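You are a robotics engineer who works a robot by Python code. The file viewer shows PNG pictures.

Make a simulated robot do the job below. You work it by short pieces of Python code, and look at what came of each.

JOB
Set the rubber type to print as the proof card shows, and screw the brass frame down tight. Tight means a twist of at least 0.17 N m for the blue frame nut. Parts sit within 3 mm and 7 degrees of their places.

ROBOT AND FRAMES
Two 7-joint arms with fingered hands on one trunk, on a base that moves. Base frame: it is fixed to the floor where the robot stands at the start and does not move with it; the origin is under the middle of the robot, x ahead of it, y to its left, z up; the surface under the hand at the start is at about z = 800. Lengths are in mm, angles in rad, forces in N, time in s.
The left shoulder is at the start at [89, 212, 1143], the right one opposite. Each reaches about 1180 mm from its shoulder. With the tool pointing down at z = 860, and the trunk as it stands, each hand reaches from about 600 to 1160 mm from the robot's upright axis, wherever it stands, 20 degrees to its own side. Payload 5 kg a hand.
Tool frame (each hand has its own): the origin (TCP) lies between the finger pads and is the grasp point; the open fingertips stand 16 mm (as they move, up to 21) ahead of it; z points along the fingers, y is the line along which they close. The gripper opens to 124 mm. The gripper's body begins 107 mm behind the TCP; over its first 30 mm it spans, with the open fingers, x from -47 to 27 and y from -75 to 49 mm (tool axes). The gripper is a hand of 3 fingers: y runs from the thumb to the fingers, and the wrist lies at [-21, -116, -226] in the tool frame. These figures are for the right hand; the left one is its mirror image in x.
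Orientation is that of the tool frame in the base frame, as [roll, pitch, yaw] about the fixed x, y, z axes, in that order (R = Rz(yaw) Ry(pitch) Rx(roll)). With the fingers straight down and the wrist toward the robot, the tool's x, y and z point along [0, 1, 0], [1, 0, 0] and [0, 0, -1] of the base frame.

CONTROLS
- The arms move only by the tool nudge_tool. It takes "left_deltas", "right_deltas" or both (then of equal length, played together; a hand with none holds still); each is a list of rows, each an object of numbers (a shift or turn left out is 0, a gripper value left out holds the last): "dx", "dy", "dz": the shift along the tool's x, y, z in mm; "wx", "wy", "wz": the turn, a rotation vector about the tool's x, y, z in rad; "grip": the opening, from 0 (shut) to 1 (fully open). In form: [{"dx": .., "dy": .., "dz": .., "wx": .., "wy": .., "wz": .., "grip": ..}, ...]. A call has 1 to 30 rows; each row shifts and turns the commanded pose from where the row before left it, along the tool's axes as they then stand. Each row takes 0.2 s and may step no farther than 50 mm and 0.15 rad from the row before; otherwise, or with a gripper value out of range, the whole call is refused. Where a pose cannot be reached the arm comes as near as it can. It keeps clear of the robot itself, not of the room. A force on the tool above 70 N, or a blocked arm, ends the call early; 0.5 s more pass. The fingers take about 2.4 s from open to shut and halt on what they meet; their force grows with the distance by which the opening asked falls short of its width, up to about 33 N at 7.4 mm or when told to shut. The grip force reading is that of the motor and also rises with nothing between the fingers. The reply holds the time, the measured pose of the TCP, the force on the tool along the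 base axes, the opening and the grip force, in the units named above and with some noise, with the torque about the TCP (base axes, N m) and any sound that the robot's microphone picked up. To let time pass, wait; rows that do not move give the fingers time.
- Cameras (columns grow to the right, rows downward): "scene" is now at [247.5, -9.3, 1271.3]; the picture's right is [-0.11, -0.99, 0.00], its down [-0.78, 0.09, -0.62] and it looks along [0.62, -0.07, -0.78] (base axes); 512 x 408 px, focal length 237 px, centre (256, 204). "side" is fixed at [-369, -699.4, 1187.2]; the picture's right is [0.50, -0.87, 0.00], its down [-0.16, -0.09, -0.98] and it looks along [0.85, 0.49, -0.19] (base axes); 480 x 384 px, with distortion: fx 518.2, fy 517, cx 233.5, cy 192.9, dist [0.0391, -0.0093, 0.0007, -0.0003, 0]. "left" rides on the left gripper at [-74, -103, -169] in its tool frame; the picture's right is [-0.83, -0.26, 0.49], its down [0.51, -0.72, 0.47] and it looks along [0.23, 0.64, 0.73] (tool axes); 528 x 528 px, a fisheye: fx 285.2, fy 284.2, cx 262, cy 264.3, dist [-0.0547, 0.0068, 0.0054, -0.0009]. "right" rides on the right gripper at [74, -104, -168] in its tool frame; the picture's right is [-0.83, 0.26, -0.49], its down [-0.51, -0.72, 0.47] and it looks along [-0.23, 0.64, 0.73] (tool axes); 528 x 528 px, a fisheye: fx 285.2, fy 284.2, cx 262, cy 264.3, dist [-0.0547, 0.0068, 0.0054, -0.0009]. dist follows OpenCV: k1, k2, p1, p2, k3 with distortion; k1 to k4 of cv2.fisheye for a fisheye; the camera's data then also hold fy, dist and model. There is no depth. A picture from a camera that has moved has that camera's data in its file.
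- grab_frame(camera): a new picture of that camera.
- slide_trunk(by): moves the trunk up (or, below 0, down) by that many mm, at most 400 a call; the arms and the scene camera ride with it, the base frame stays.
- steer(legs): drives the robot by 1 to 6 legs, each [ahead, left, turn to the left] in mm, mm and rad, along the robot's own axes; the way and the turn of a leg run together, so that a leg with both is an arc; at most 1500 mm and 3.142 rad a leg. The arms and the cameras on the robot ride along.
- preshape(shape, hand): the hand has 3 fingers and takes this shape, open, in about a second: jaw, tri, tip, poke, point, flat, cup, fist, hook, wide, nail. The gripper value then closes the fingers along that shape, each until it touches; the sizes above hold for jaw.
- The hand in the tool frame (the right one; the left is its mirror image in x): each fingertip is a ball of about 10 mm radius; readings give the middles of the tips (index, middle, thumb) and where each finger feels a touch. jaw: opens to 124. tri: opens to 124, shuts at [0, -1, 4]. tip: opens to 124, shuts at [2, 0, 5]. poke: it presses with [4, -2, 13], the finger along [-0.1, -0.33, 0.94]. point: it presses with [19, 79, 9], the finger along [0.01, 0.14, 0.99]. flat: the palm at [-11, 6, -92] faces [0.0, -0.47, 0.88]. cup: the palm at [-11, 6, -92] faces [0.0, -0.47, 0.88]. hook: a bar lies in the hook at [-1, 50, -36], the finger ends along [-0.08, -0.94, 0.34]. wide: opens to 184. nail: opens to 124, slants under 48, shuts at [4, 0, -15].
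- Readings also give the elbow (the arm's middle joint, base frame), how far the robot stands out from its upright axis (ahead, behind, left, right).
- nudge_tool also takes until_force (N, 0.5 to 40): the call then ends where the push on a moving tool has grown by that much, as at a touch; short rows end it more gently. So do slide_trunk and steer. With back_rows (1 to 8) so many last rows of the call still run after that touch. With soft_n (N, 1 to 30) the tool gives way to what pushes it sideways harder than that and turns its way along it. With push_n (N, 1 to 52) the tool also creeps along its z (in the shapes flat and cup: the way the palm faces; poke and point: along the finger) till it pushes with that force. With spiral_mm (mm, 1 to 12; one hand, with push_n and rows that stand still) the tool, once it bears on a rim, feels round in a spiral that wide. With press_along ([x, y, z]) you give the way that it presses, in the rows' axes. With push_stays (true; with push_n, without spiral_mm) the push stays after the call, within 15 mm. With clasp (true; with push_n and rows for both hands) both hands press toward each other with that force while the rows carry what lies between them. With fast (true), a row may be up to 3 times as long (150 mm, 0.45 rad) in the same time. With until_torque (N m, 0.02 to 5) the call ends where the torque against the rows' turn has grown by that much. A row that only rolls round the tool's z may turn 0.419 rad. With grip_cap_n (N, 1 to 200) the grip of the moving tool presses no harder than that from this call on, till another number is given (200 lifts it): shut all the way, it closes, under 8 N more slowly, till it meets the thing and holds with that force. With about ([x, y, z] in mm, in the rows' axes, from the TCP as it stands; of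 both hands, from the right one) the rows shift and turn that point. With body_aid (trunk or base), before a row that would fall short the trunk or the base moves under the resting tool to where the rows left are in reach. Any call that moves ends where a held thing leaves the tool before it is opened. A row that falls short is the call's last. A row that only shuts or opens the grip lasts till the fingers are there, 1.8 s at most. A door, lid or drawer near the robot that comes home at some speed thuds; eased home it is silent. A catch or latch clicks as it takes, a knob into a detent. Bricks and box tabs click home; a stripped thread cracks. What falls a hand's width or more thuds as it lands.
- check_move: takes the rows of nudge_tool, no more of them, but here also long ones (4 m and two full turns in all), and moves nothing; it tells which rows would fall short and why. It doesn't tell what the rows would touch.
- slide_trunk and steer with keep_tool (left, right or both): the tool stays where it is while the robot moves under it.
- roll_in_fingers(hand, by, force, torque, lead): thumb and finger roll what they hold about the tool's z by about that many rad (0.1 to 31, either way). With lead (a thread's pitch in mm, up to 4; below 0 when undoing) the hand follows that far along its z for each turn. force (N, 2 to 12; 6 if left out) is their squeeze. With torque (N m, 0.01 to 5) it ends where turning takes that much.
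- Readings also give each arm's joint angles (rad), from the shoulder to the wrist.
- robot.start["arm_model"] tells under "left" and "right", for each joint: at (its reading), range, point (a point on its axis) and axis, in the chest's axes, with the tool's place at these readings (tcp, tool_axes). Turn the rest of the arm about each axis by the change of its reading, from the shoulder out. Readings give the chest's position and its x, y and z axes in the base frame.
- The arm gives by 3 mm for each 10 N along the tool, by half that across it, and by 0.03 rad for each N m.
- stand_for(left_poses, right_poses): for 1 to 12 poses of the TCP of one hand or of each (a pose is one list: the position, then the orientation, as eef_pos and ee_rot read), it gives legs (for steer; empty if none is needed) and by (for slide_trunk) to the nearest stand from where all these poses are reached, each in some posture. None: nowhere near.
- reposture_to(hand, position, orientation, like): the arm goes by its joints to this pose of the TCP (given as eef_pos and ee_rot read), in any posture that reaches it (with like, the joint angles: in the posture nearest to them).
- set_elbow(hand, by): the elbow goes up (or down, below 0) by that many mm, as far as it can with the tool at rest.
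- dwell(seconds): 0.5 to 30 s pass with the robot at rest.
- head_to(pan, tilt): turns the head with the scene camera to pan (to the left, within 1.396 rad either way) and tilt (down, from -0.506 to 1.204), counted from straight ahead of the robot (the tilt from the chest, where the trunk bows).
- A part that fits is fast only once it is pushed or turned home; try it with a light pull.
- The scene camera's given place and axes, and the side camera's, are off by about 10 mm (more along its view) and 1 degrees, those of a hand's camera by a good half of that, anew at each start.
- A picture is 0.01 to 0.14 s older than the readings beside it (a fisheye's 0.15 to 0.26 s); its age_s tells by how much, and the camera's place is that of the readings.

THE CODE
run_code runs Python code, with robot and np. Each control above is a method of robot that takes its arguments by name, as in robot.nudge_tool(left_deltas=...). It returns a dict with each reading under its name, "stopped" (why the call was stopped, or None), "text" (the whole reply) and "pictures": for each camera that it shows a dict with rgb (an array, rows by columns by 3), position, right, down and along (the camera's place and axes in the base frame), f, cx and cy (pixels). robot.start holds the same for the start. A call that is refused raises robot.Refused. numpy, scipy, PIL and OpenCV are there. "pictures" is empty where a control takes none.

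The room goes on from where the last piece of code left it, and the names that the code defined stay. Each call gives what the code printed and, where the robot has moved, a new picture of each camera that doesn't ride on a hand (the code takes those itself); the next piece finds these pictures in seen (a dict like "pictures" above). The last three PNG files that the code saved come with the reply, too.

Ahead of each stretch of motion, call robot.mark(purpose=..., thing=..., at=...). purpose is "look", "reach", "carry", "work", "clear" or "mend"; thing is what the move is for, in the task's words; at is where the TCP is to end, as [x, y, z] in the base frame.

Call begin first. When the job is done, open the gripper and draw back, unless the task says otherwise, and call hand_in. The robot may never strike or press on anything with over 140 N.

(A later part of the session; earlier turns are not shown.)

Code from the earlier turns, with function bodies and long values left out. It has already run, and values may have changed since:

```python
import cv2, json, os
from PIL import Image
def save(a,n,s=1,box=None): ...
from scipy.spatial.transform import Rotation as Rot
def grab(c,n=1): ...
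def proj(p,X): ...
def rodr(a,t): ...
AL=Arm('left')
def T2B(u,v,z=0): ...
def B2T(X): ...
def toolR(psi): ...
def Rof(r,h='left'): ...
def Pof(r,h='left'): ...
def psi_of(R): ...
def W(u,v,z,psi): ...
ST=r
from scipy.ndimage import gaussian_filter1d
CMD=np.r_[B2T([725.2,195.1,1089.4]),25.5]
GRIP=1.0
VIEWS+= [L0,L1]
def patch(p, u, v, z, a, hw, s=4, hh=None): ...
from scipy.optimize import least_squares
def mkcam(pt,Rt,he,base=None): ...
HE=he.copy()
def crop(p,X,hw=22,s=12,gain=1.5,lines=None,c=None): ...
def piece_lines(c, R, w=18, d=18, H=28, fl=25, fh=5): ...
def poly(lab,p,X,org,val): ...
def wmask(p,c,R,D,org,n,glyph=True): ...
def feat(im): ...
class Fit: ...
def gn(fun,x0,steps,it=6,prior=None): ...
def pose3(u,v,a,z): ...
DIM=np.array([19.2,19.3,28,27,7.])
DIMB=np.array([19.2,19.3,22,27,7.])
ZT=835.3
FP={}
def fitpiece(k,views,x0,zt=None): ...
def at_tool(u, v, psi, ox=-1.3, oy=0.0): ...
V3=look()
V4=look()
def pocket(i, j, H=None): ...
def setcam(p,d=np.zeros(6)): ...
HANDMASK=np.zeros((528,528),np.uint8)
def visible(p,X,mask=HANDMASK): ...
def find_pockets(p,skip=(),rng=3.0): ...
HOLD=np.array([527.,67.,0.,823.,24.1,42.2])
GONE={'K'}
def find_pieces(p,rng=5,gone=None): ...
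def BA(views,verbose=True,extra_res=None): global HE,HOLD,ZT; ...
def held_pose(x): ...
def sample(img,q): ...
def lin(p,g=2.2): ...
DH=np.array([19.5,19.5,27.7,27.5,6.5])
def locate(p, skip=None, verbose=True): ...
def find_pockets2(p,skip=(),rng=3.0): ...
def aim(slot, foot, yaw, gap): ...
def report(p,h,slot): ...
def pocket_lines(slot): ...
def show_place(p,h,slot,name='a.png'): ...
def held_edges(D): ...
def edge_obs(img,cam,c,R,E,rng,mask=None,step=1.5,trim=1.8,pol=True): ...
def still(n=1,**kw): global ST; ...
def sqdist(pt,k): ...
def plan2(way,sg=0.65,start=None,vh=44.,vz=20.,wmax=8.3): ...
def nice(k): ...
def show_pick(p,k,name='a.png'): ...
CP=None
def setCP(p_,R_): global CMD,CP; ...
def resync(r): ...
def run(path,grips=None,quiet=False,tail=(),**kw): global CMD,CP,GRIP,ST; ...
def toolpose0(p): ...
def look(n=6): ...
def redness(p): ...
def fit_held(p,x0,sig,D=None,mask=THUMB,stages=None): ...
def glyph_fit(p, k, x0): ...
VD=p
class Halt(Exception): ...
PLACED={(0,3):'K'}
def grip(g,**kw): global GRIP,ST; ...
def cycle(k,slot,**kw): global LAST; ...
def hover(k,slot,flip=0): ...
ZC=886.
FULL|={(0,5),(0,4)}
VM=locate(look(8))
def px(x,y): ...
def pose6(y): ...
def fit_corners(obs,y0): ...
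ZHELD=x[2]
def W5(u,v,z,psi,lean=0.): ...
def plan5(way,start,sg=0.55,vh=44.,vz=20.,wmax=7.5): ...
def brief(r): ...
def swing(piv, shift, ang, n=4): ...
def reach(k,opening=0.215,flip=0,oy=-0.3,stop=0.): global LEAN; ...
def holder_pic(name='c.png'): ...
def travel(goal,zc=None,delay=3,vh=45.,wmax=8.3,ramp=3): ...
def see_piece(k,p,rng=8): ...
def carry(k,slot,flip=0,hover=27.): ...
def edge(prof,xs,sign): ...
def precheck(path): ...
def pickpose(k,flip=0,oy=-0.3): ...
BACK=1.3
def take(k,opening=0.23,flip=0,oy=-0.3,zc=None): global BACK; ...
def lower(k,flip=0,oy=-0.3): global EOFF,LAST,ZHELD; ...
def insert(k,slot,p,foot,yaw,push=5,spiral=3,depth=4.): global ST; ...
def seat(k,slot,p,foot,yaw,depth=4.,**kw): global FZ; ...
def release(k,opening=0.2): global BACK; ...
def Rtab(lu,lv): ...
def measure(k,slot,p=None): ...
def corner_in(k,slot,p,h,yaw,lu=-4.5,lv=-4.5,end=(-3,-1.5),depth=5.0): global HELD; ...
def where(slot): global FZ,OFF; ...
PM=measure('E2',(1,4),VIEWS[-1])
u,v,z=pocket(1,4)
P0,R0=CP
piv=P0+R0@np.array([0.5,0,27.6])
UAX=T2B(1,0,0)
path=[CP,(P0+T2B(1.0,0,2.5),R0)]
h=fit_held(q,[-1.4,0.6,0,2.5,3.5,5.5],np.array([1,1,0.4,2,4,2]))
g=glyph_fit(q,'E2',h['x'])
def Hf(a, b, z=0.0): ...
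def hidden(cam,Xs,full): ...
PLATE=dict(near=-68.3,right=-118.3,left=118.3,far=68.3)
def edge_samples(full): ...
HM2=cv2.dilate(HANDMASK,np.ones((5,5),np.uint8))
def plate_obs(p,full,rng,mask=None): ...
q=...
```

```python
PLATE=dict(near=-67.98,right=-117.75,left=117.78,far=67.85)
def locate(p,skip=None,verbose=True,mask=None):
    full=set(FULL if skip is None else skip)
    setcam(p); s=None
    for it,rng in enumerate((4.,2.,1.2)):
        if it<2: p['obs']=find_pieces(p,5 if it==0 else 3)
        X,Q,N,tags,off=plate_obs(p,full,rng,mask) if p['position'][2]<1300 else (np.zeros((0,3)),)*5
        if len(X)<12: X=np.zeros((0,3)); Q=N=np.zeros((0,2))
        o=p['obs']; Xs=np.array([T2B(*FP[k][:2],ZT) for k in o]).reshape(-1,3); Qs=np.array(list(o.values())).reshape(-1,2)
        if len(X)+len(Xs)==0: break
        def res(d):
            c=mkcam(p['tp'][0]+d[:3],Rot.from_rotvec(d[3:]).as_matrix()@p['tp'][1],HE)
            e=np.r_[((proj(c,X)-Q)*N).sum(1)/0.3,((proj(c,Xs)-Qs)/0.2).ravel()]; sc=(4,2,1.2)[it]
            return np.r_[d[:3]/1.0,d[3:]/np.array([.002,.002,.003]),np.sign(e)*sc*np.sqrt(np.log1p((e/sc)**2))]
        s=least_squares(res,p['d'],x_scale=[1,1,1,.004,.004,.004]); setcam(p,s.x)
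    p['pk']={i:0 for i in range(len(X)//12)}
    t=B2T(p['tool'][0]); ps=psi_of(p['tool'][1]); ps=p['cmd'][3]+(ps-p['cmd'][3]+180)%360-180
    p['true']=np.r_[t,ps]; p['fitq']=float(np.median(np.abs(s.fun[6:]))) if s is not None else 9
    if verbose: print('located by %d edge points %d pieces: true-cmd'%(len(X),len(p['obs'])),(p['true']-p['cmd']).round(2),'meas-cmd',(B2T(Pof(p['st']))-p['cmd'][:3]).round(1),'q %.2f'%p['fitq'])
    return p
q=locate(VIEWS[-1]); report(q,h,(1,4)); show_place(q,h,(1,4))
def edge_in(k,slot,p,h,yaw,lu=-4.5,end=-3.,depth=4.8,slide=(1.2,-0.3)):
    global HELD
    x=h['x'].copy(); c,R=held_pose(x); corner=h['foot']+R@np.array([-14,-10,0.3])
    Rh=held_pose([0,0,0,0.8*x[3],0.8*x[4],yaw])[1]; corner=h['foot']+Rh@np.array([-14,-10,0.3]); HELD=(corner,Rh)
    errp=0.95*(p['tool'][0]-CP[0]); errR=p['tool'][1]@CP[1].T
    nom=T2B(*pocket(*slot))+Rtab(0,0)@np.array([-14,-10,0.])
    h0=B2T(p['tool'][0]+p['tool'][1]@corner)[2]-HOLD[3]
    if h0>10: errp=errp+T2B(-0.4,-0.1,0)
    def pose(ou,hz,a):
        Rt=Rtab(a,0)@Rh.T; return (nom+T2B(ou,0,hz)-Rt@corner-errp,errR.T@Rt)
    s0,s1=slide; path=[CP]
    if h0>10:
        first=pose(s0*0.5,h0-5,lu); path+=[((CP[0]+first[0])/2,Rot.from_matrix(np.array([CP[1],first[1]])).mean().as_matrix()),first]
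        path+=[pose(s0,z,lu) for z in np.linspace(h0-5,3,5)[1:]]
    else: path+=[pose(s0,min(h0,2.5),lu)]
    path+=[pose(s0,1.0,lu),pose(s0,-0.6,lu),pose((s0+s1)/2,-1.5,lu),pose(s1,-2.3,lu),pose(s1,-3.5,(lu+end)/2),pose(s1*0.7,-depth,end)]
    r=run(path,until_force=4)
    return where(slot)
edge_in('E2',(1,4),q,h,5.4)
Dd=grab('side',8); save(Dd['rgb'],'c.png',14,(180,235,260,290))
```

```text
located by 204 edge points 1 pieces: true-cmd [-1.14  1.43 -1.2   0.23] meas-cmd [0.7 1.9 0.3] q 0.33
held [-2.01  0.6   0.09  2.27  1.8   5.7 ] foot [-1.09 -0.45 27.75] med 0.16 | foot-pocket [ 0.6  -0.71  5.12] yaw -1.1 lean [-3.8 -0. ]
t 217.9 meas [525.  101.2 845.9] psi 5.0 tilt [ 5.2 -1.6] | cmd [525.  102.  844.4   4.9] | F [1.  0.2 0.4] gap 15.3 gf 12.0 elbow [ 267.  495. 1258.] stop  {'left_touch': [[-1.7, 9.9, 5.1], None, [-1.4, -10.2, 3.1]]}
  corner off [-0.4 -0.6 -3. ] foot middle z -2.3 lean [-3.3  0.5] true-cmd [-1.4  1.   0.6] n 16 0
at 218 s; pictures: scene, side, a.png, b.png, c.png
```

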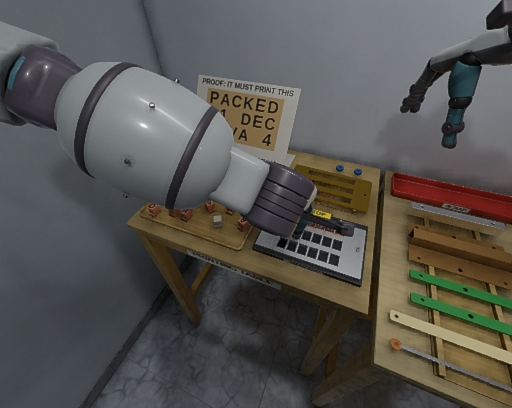

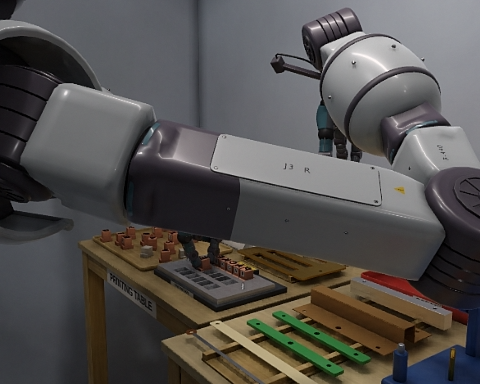

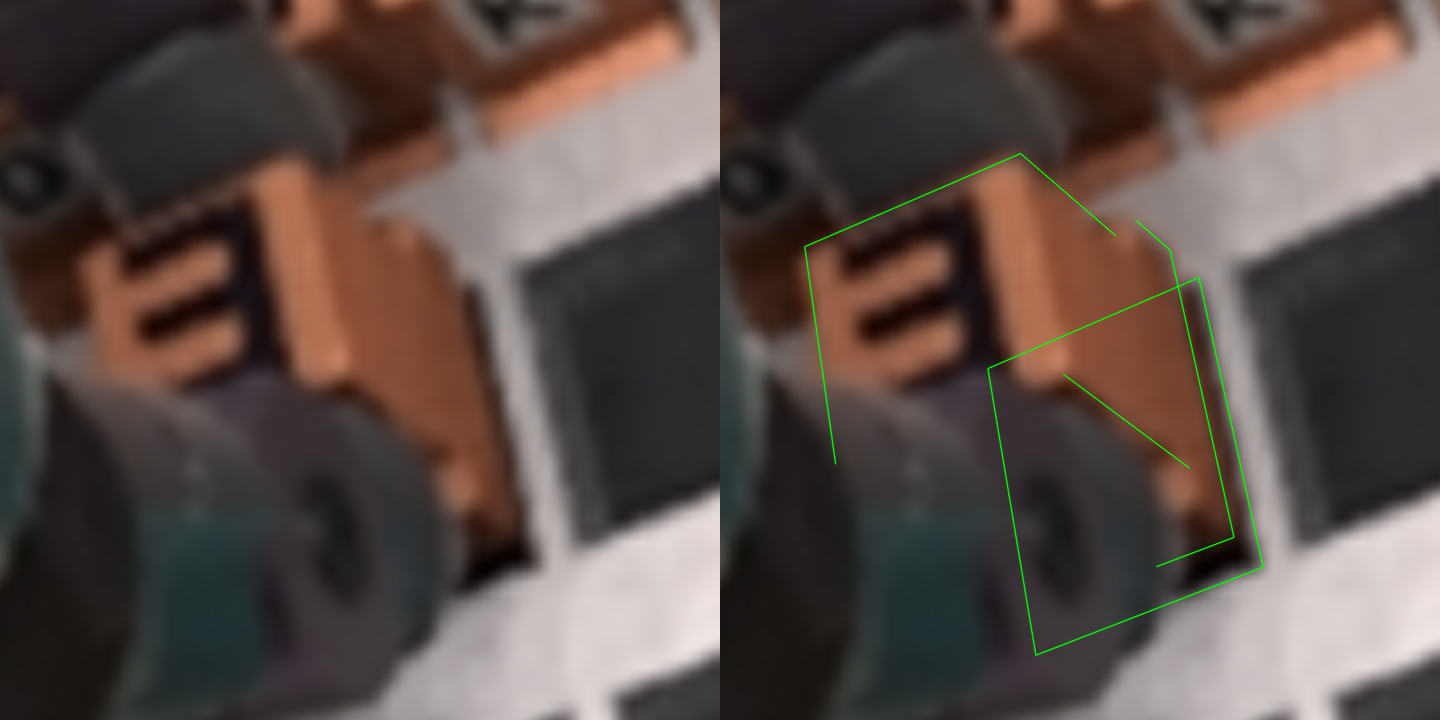

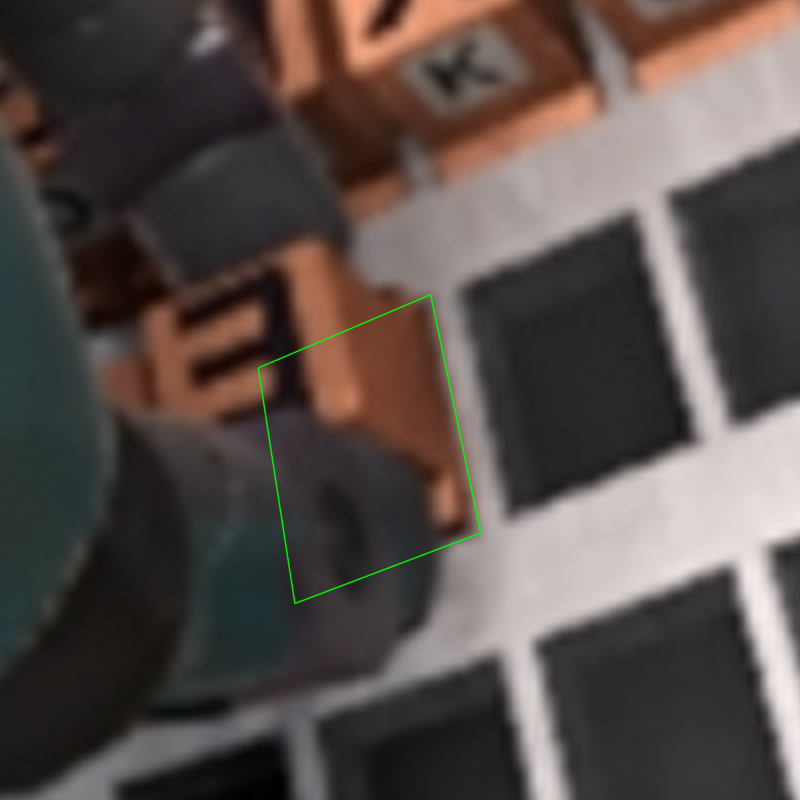

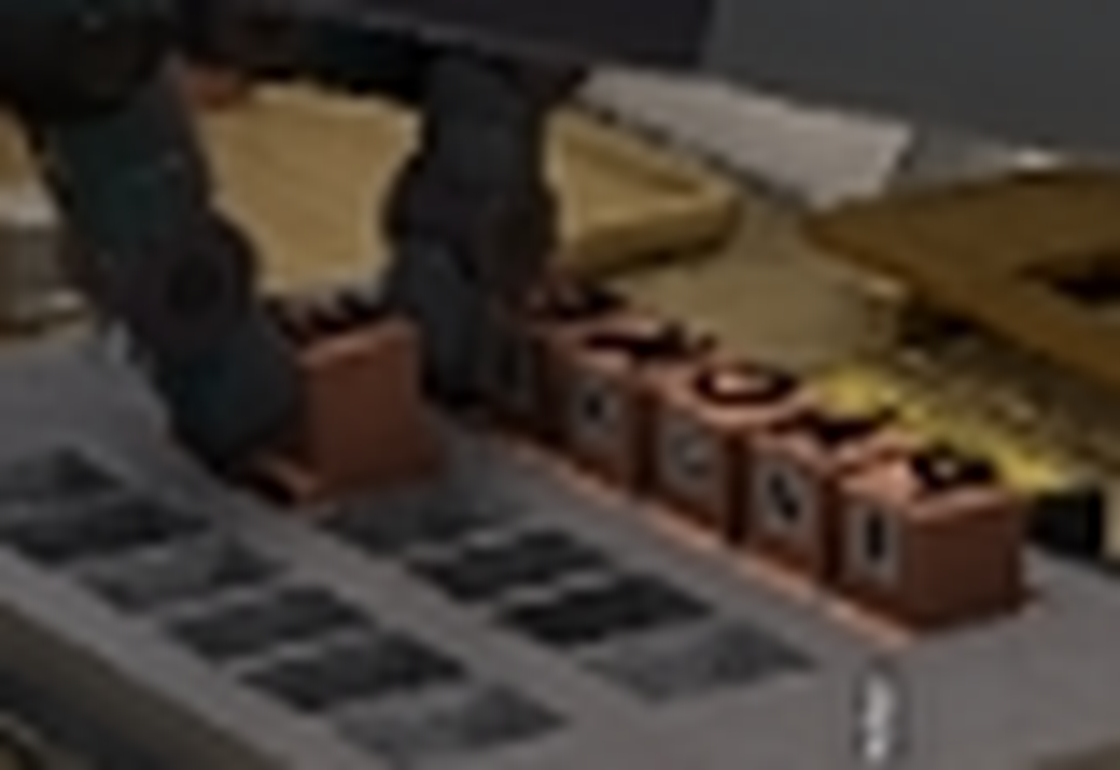

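```python
def release(k,slot,opening=0.195,back=0.):
    global BACK
    FULL.add(slot); PLACED[slot]=k
    robot.mark(purpose='clear',thing=nice(k),at=list(T2B(CMD[0],CMD[1],ZC)))
    up=max(-4.5-FZ,0)
    if up>1.5 or back: r=run([CP,(CP[0]+T2B(-back,0,up+0.3*(up>0)),CP[1])],tail=[dict(grip=opening)],quiet=True)
    else: r=grip(opening)
    print('  released gap',r['left_finger_gap'],'touch',r.get('left_touch'),r['left_fingertips'][::2],r['left_contact_force'])
    p=locate(look(4),verbose=False); H=20 if k[0]!='b' else 14
    c=T2B(*pocket(*slot))+[0,0,H]
    save(crop(p,None,60,7,1.6,piece_lines(c,Rtab(0,0),19.5,19.5)[:1],c=(275,322)),'b.png')
    pt,Rt=p['tool']; ft=[B2T(pt+Rt@np.array(f))-B2T(c) for f in r['left_fingertips'][::2]]
    ci=ft[0][0]-17.6; ct=-ft[1][0]-18.8; cb=32-(ft[0][0]+9.3+0.55*max(20-H-ft[0][2],-3))
    BACK=float(np.clip((ci-ct)/2,-1.,1.5))
    print('  tips from the seated top',np.round(ft,1).tolist(),'clearance index %.1f thumb %.1f behind %.1f'%(ci,ct,cb))
    if r.get('left_touch') and any(t is not None for t in r['left_touch']): raise Halt('still touching')
def take(k,opening=0.23,flip=0,oy=-0.3,zc=None):
    global BACK
    t=pickpose(k,flip,oy); robot.mark(purpose='reach',thing=nice(k),at=list(T2B(*t[:3])))
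    up=t.copy(); up[2]=ZT+26
    path=travel(up,zc or ZC-6,2)
    path[1:4,0]-=BACK; BACK=0.
    path=np.vstack([path[:1],path[:1]+(path[1]-path[0])*[1,1,0.5,1],path[1:2]+[0,0,3,0],path[2:]])
    rv=Rot.from_matrix(CP[1]@toolR(CMD[3]).T).as_rotvec(); fr=[1,1,1,0.6,0.25,0.05]+[0]*60
    P=[(W(*w)[0],Rot.from_rotvec(rv*fr[i]).as_matrix()@W(*w)[1]) for i,w in enumerate(path)]
    if abs(up[3])>100: precheck(path)
    r=run([w if i>5 else P[i] for i,w in enumerate(path)],{4:opening} if abs(opening-GRIP)>0.012 else None)
    print('  joints',r['left_joint angles'],'margin %.2f'%AL.margin(np.array(r['left_joint angles'])).min())
    if r['stopped']: raise Halt('reach stopped')
    return lower(k,flip,oy)
release('E2',(1,4))
Dd=grab('side',8); save(Dd['rgb'],'c.png',14,(180,235,260,290))
```

```text
grip gap 22.7 gf 0.2 touch None tips [[-2.4, 22.1, 5.9], [-0.3, -22.7, 3.1]] F [-0.3, 0.8, 0.5]
  released gap 22.7 touch None [[-2.4, 22.1, 5.9], [-0.3, -22.7, 3.1]] [-0.3, 0.8, 0.5]
  tips from the seated top [[20.0, 0.8, -0.1], [-24.9, -1.0, -1.2]] clearance index 2.4 thumb 6.1 behind 2.6
at 219 s; pictures: scene, side, b.png, c.png
```

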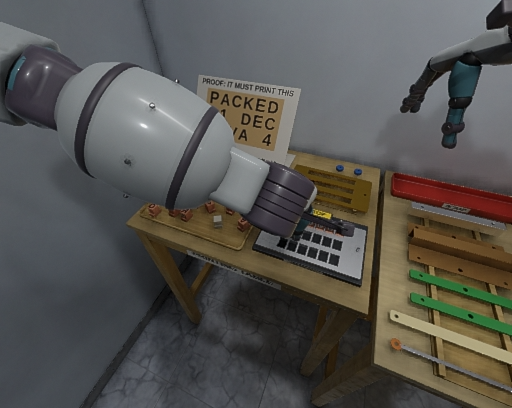

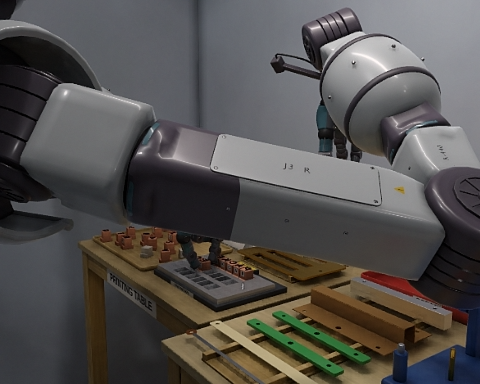

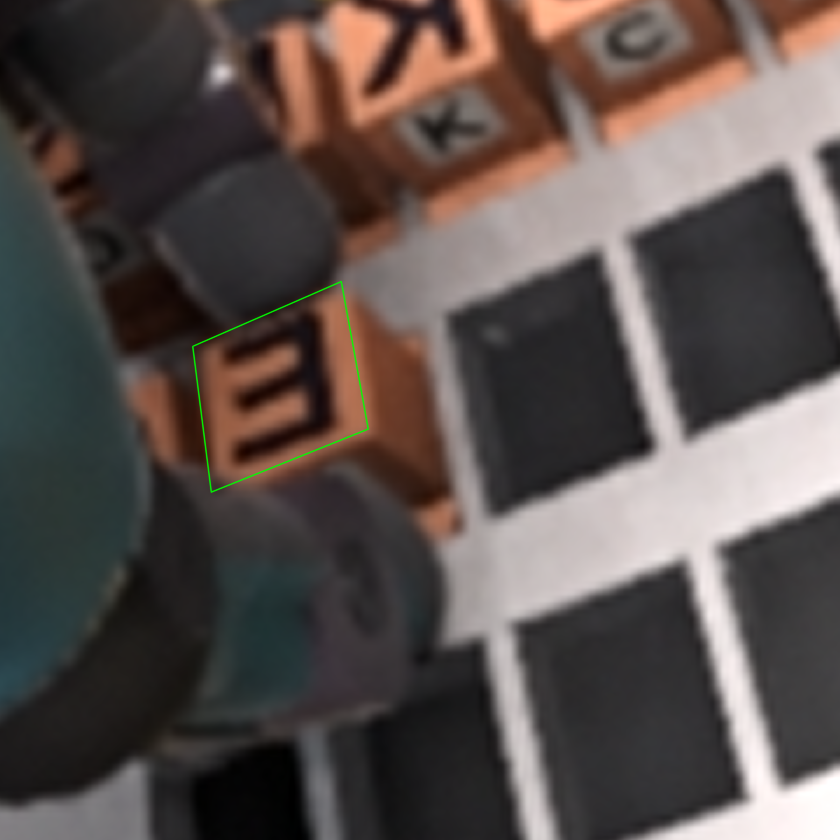

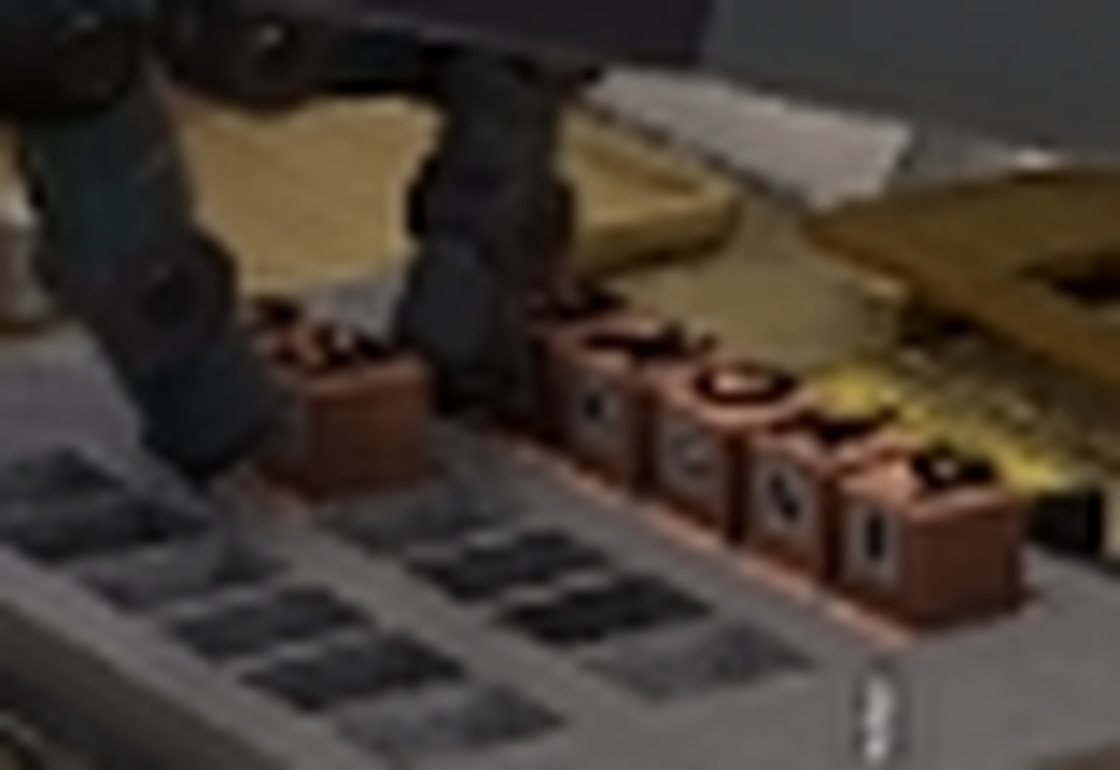

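```python
def carry(k,slot,flip=0,hover=26.,lean=-6.):
    H=27.7+ZHELD-(6 if k[0]=='b' else 0)
    tg=aim(slot,[-2,0.3,H],4.6,hover); tg[0]+=H*np.sin(np.radians(lean))+1.2
    robot.mark(purpose='carry',thing=nice(k),at=list(T2B(tg[0],tg[1],845)))
    path=travel(tg,ZC,3); n=len(path); fr=np.clip((np.arange(n)-(n-8))/6.,0,1)
    rv=Rot.from_matrix(CP[1]@toolR(CMD[3]).T).as_rotvec()
    P=[w if fr[i]==0 else W5(*w,lean*fr[i]) for i,w in enumerate(path)]
    global CMD_; r=run_hint(P,tg)
    return r
def run_hint(P,tg,**kw):
    global CMD
    r=run(P,quiet=True,**kw); CMD[3]=tg[3]+(CMD[3]-tg[3]+180)%360-180; print(brief(r),r.get('left_touch')); return r
def hover(k,slot,**kw):
    r=carry(k,slot,**kw)
    if r['stopped']: raise Halt('carry stopped')
    return measure(k,slot)
def place(k,slot,PM):
    edge_in(k,slot,*PM)
    if ST['stopped'] or FZ>-1.8: raise Halt('not in')
    release(k,slot)
take('D2',0.23)
holder_pic()
place('D2',(1,3),hover('D2',(1,3)))
```

```text
t 225.6 meas [460.2 482.  864.6] psi -181.9 tilt [0.8 1.2] | cmd [ 461.   481.4  857.3 -182.4] | F [-0.1  0.2 -0.1] gap 30.3 gf 0.0 elbow [ 167.  588. 1205.] stop  {}
  joints [2.328, 0.66, -1.957, 1.56, 1.934, -1.899, -2.754] margin 0.11
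  camera ok true-cmd [-0.6 -2.4  8.2]
Traceback (most recent call last):
  File "code72", line 22, in <module>
    take('D2',0.23)
    ~~~~^^^^^^^^^^^
  File "code71", line 31, in take
    return lower(k,flip,oy)
  File "code65", line 27, in lower
    if np.abs(e).max()>5.5: raise Halt('off above the piece')
                            ^^^^^^^^^^^^^^^^^^^^^^^^^^^^^^^^^
Halt: off above the piece
at 226 s; pictures: scene, side, d.png
```

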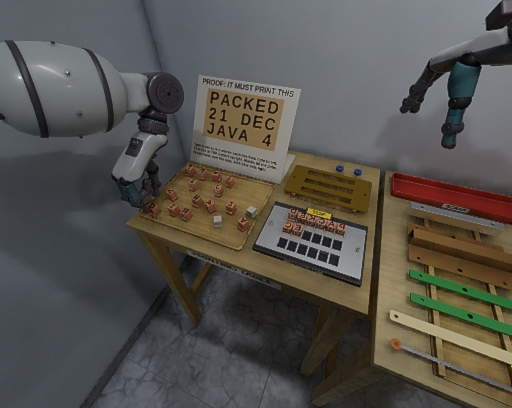

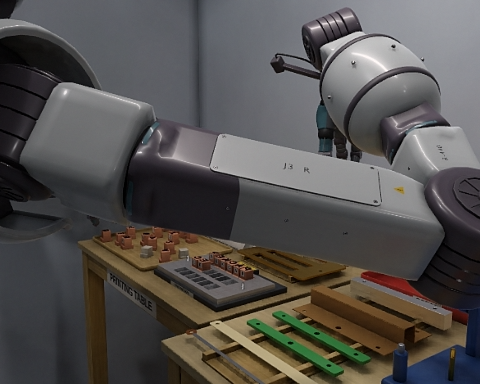

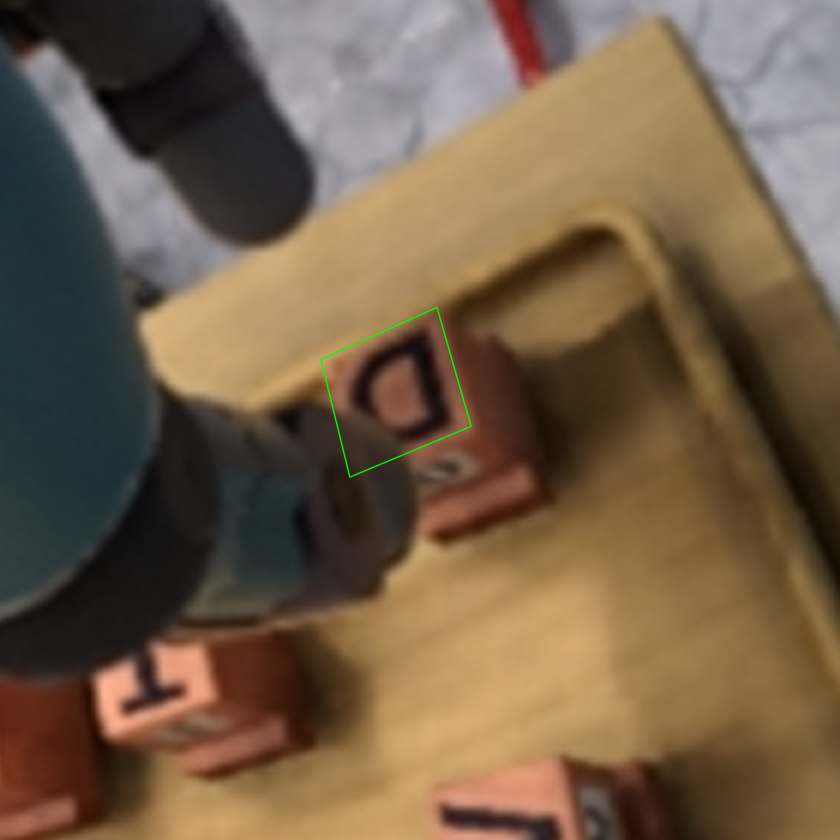

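```python
for q in VIEWS[-8:]:
    d=Rot.from_matrix(Rof(q['st'])@q['cp'][1].T).as_rotvec(); print(q['st']['t'],np.degrees(B2T(d)).round(2),B2T(Pof(q['st'])-q['cp'][0]).round(1),q['st']['chest position'])
print(ST['text'])
```

```text
201.8 [ 0.05 -0.31  0.14] [0.2 1.4 1.1] [-8.6, -18.0, 1159.3]
204.4 [ 0.05 -0.31  0.14] [0.7 1.4 1.6] [-7.0, -20.5, 1157.0]
212.1 [ 0.46 -0.06  0.05] [ 0.6  0.2 -0.5] [-8.2, -18.6, 1157.4]
215.0 [ 1.36 -0.51  0.34] [ 1.  -0.2  0.1] [-8.1, -18.6, 1157.4]
216.1 [ 1.38 -0.74  0.1 ] [0.7 1.9 0.3] [-8.2, -18.1, 1157.5]
217.9 [ 1.42 -0.7   0.22] [-0.  -0.8  1.5] [-8.1, -18.5, 1157.2]
219.3 [ 1.42 -0.65  0.22] [-0.2 -0.9  1.3] [-8.2, -18.4, 1157.2]
225.6 [ 1.23 -0.77  0.56] [-0.7  0.6  7.3] [-7.9, -19.1, 1157.8]
t: 225.6
left_eef_pos: [622.9, 236.9, 864.6]
left_ee_rot: [-3.129, 0.022, -2.048]
left_contact_force: [0.0, 0.2, -0.1]
left_torque: [-0.01, -0.04, 0.01]
left_finger_gap: 30.3
left_finger_force: 0.0
left_shape: tip
left_fingertips: [[-1.8, 23.1, 5.1], [12.8, -4.2, -56.6], [0.4, -24.9, 3.2]]
left_joint angles: [2.328, 0.66, -1.957, 1.56, 1.934, -1.899, -2.754]
left_elbow: [404.2, 459.1, 1204.6]
right_eef_pos: [605.7, -388.6, 1052.7]
right_ee_rot: [-3.141, -0.001, 1.571]
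right_contact_force: [0.8, -0.2, 0.0]
right_torque: [0.0, 0.02, 0.02]
right_finger_gap: 123.7
right_finger_force: 0.0
right_shape: jaw
right_fingertips: [[9.5, 71.7, 4.3], [-16.6, 72.2, 5.7], [0.5, -71.8, 2.1]]
right_joint angles: [1.52, 1.126, -0.483, 2.077, -2.016, 1.648, -2.48]
right_elbow: [205.4, -655.8, 1043.4]
left joints allow a turn about the tool's z of: [0.349, -5.585]
trunk travel left (down, up): [-338.0, 225.0]
robot x, y, heading: [-76.7, -19.0, 0.003]
stands out: [856.0, 287.0, 572.0, 732.0]
chest position: [-7.9, -19.1, 1157.8]
chest axes: [[0.8376, 0.0001, -0.5462], [-0.0002, 1.0, -0.0001], [0.5462, 0.0002, 0.8376]]
head pan, tilt: [-0.049, 0.799]
at 226 s; pictures: none, as the robot has not moved
```

```python
def sync(r):
    if np.linalg.norm(r['left_contact_force'])>2.5: return
    d=Rot.from_matrix(Rof(r)@CP[1].T).as_rotvec(); e=Pof(r)-CP[0]
    setCP(CP[0]+e*(0.85 if np.linalg.norm(e)>3.5 else 0),Rot.from_rotvec(d*(0.9 if np.linalg.norm(d)>0.008 else 0.6)).as_matrix()@CP[1])
run0=run
def run(*a,**kw):
    r=run0(*a,**kw); sync(r); return r
VIEWS.pop(); sync(ST)
lower('D2')
holder_pic()
place('D2',(1,3),hover('D2',(1,3)))
```

```text
camera ok true-cmd [ 0.  -2.5  2.8]
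t 228.4 meas [458.9 482.6 831.2] psi -182.8 tilt [-0.2  0.1] | cmd [ 460.9  483.4  830.3 -182.4] | F [-0.6 -0.7  0.4] gap 18.6 gf 11.6 elbow [ 170.  587. 1190.] stop  {'left_touch': [[-2.3, 11.9, 4.0], None, [-0.5, -8.5, 3.3]]}
  ZHELD 0.8
t 234.8 meas [525.1  78.9 875.4] psi 4.4 tilt [ 6.  -0.1] | cmd [523.8  79.6 874.5   4.4] | F [ 0.5  0.5 -0.3] gap 19.1 gf 11.5 elbow [ 274.  496. 1234.] stop  [[-3.3, 10.6, 4.2], None, [-1.7, -8.7, 2.4]]
located by 207 edge points 1 pieces: true-cmd [-1.26  0.03  0.73  0.1 ] meas-cmd [ 1.2 -0.6  0.9] q 0.21
held [-2.78  1.12  0.57  2.54 -2.44  3.48] foot [-3.92 -0.14 28.22] med 0.24 | foot-pocket [-0.3  -1.98 27.17] yaw 1.2 lean [-3.7  2.7]
  glyph [-2.4  2.3  1.4] 0.86
t 237.5 meas [525.1  80.9 844.2] psi 2.6 tilt [5.  2.2] | cmd [524.9  80.6 843.1   2.7] | F [-0.2 -0.3 -0.4] gap 18.8 gf 12.0 elbow [ 283.  485. 1220.] stop  {'left_touch': [[-3.2, 11.4, 4.2], None, [-2.8, -8.4, 2.6]]}
  corner off [-0.5  0.3 -3.9] foot middle z -3.0 lean [-3.5 -0.2] true-cmd [-2.1  0.1  1.7] n 15 0
  grip gap 21.5 gf 0.0 touch None tips [[-2.6, 20.8, 4.9], [-0.2, -19.0, 3.0]] F [0.3, -0.1, 0.4]
  released gap 21.5 touch None [[-2.6, 20.8, 4.9], [-0.2, -19.0, 3.0]] [0.3, -0.1, 0.4]
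  tips from the seated top [[18.5, 2.1, 0.3], [-21.4, 2.5, -1.4]] clearance index 0.9 thumb 2.6 behind 4.4
at 239 s; pictures: scene, side, c.png, a.png, b.png
```

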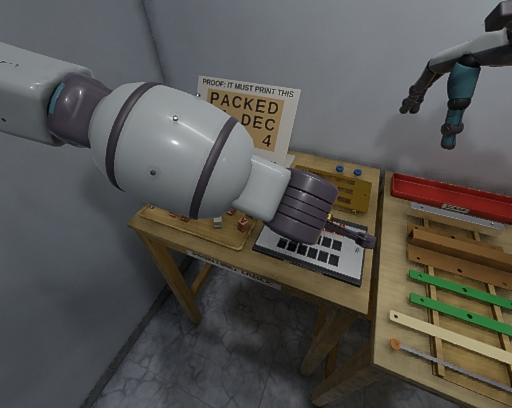

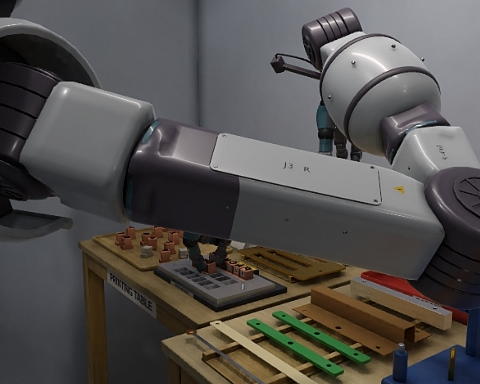

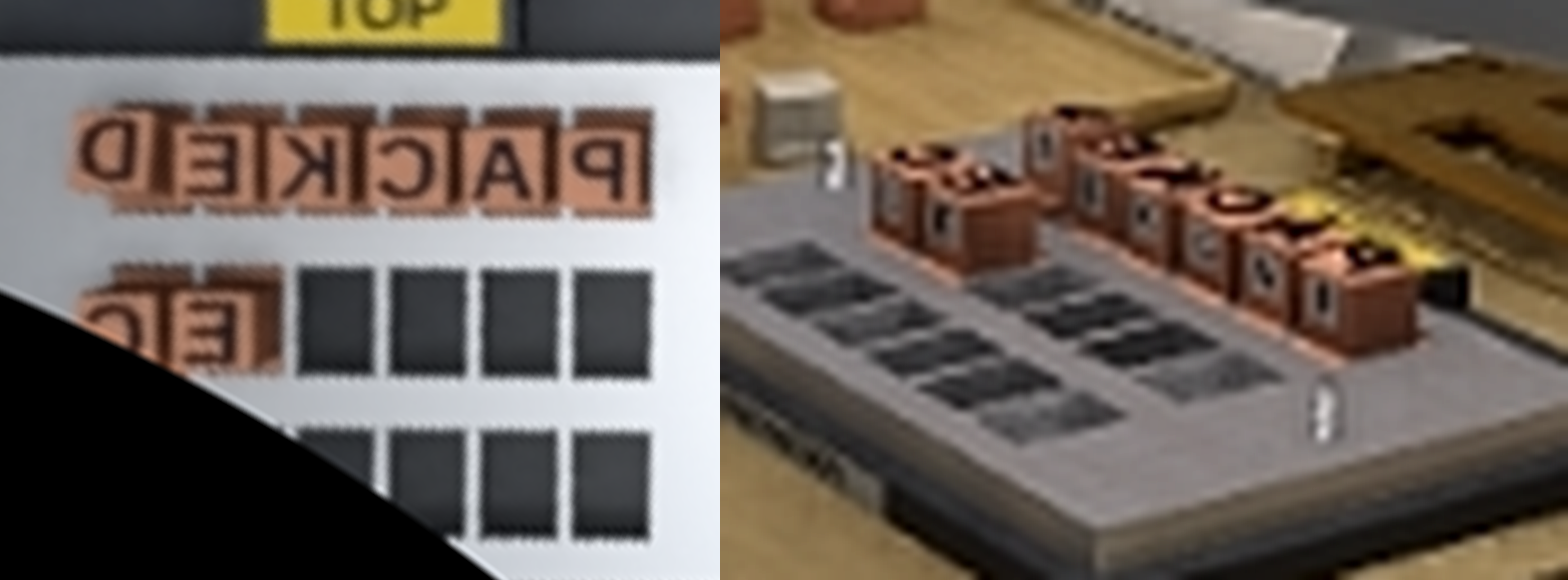

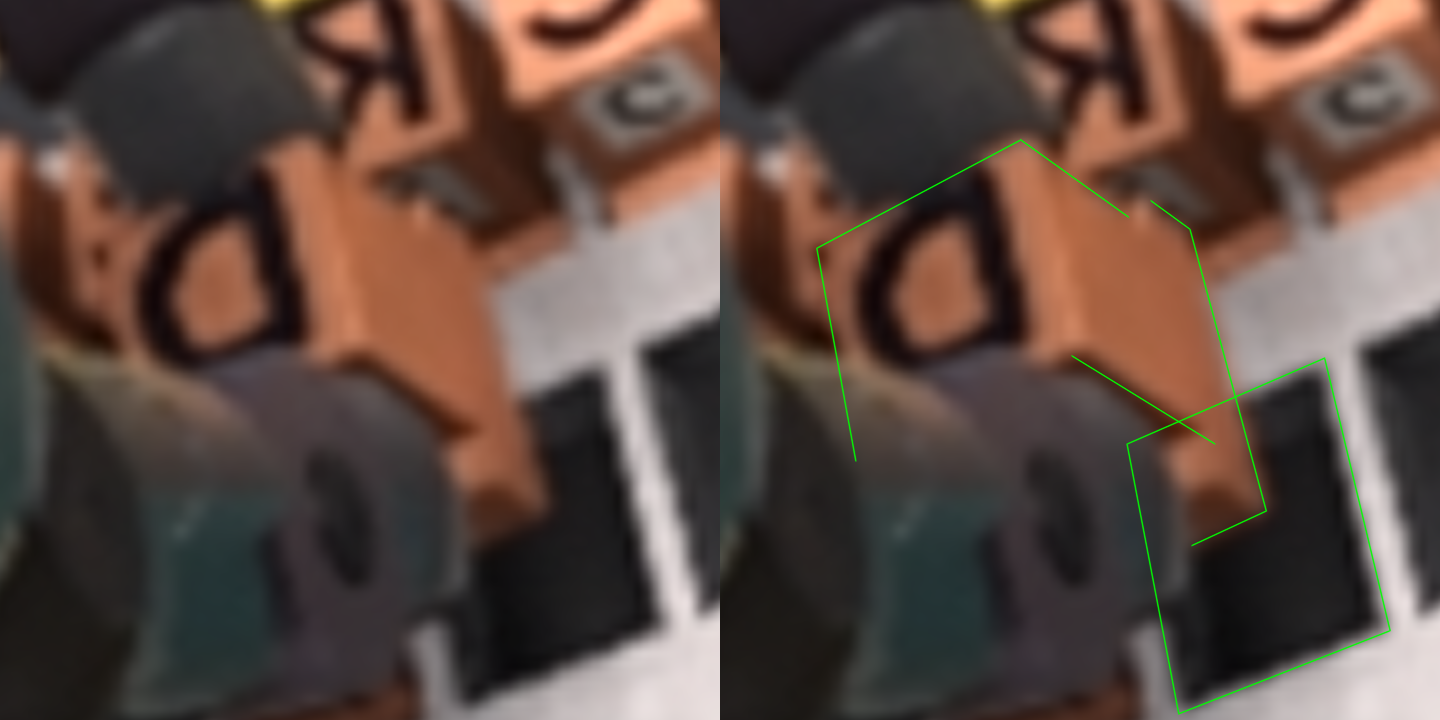

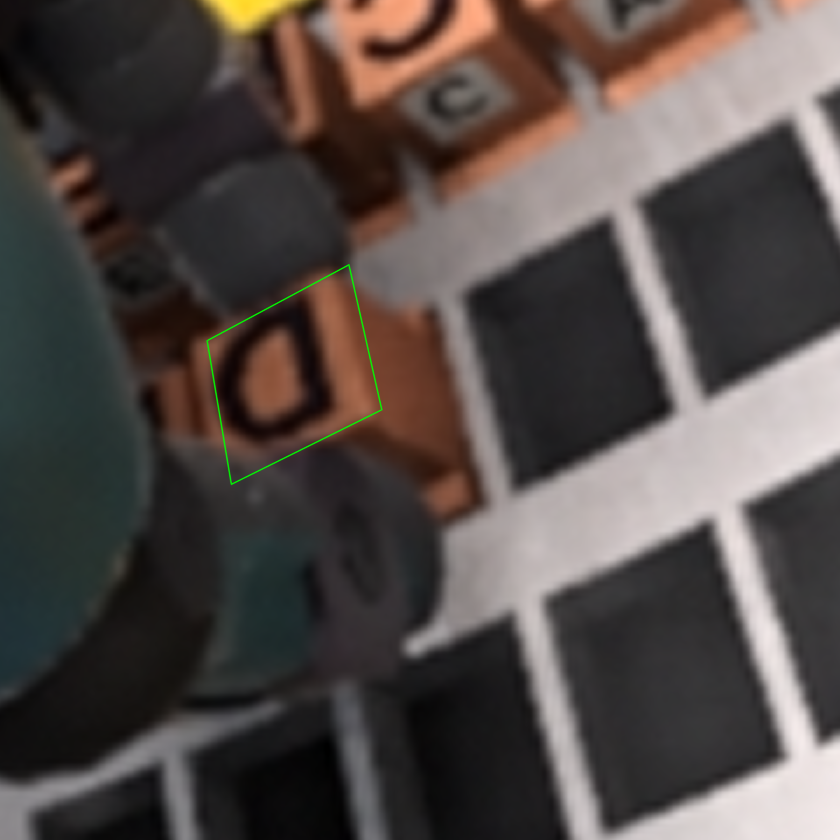

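```python
import inspect
names=['take','hover','place','edge_in','release','measure','lower','holder_pic','run','travel','swing','W5','W','plan5','plan2','fit_held','still','resync','grip','locate']
print(DIM,DIMB,DH,FULL,GONE,CMD,GRIP)
holder_pic()
```

```text
[19.2 19.3 28.  27.   7. ] [19.2 19.3 22.  27.   7. ] [19.5 19.5 27.7 27.5  6.5] {(0, 1), (0, 4), (1, 5), (0, 2), (0, 5), (1, 3), (0, 0), (0, 3), (1, 4)} {'D1', 'K', 'C1', 'E1', 'C2', 'A1', 'D2', 'E2', 'P'} [524.91341494  80.59770158 843.14545558   2.61726539] 0.195
at 239 s; pictures: c.png
```

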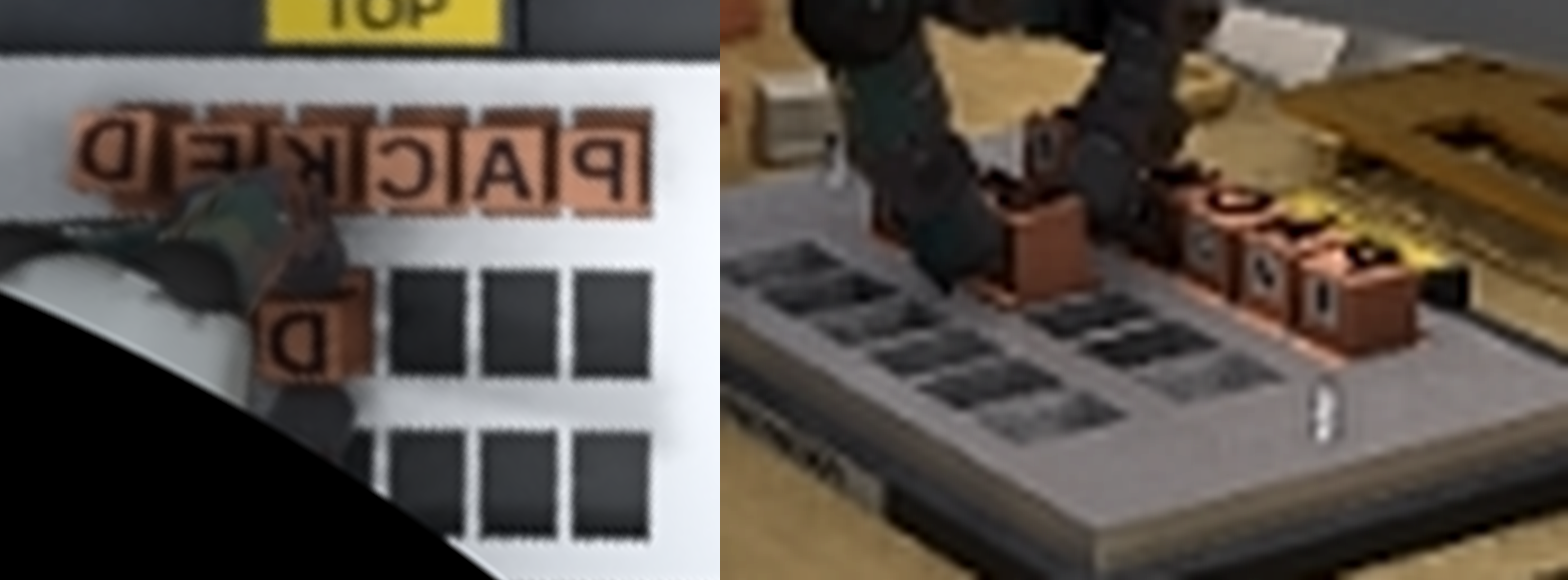

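```python
Rr=grab('right',10); Dd=grab('side',10); p=locate(look(8))
c=T2B(*pocket(1,3))+[0,0,20]
a=crop(p,None,50,8,1.7,piece_lines(c,Rtab(0,0),19.5,19.5)[:1],c=(272,322))
b=crop(Rr,c,25,16,1.1,None)
d=np.array(Image.fromarray(Dd['rgb']).crop((190,250,240,300)).resize((800,800),Image.LANCZOS))
save(np.hstack([a,b]),'a.png'); save(np.clip(d*1.5,0,255).astype(np.uint8),'b.png')
print(ST['left_fingertips'],ST['left_finger_gap'],CP[0],B2T(CP[0]))
```

```text
located by 188 edge points 0 pieces: true-cmd [-1.68  0.49  0.2   0.06] meas-cmd [0.2 0.6 1.1] q 0.21
[[-2.6, 20.8, 4.9], [12.1, -2.8, -70.8], [-0.2, -19.0, 3.0]] 21.5 [ 508.4773288  -153.23475059  843.14545558] [524.91341494  80.59770158 843.14545558]
at 239 s; pictures: a.png, b.png
```

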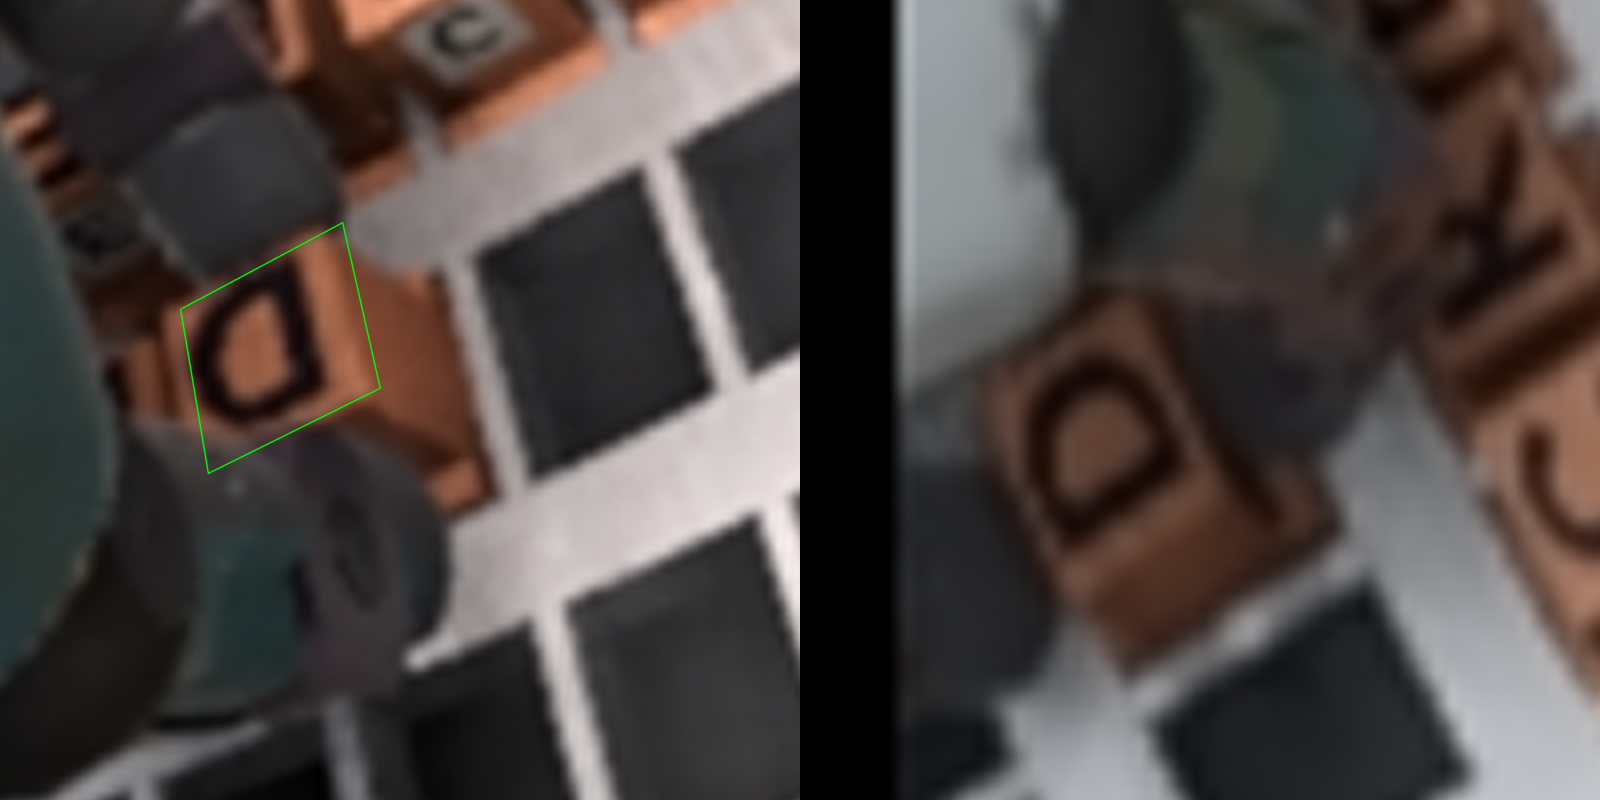

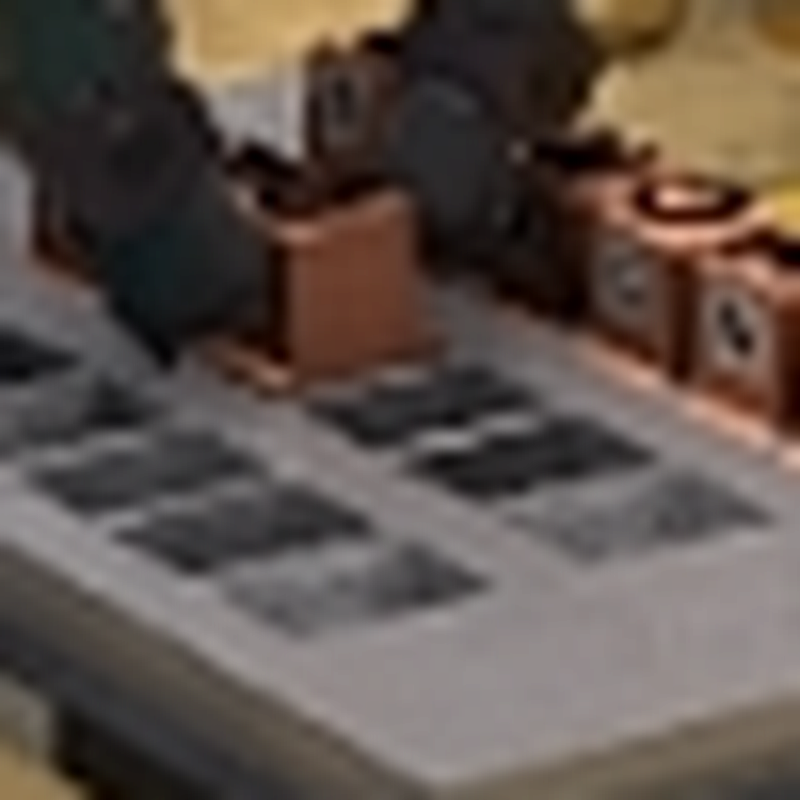

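```python
print(B2T(Rr['position']))
L=[]
for i in range(3):
    for j in range(6): L+=pocket_lines((i,j))
save(crop(Rr,T2B(526,65,825),110,5,1.1,L),'a.png')
```

```text
[ 587.42707558  -67.36884198 1221.3       ]
at 239 s; pictures: a.png
```

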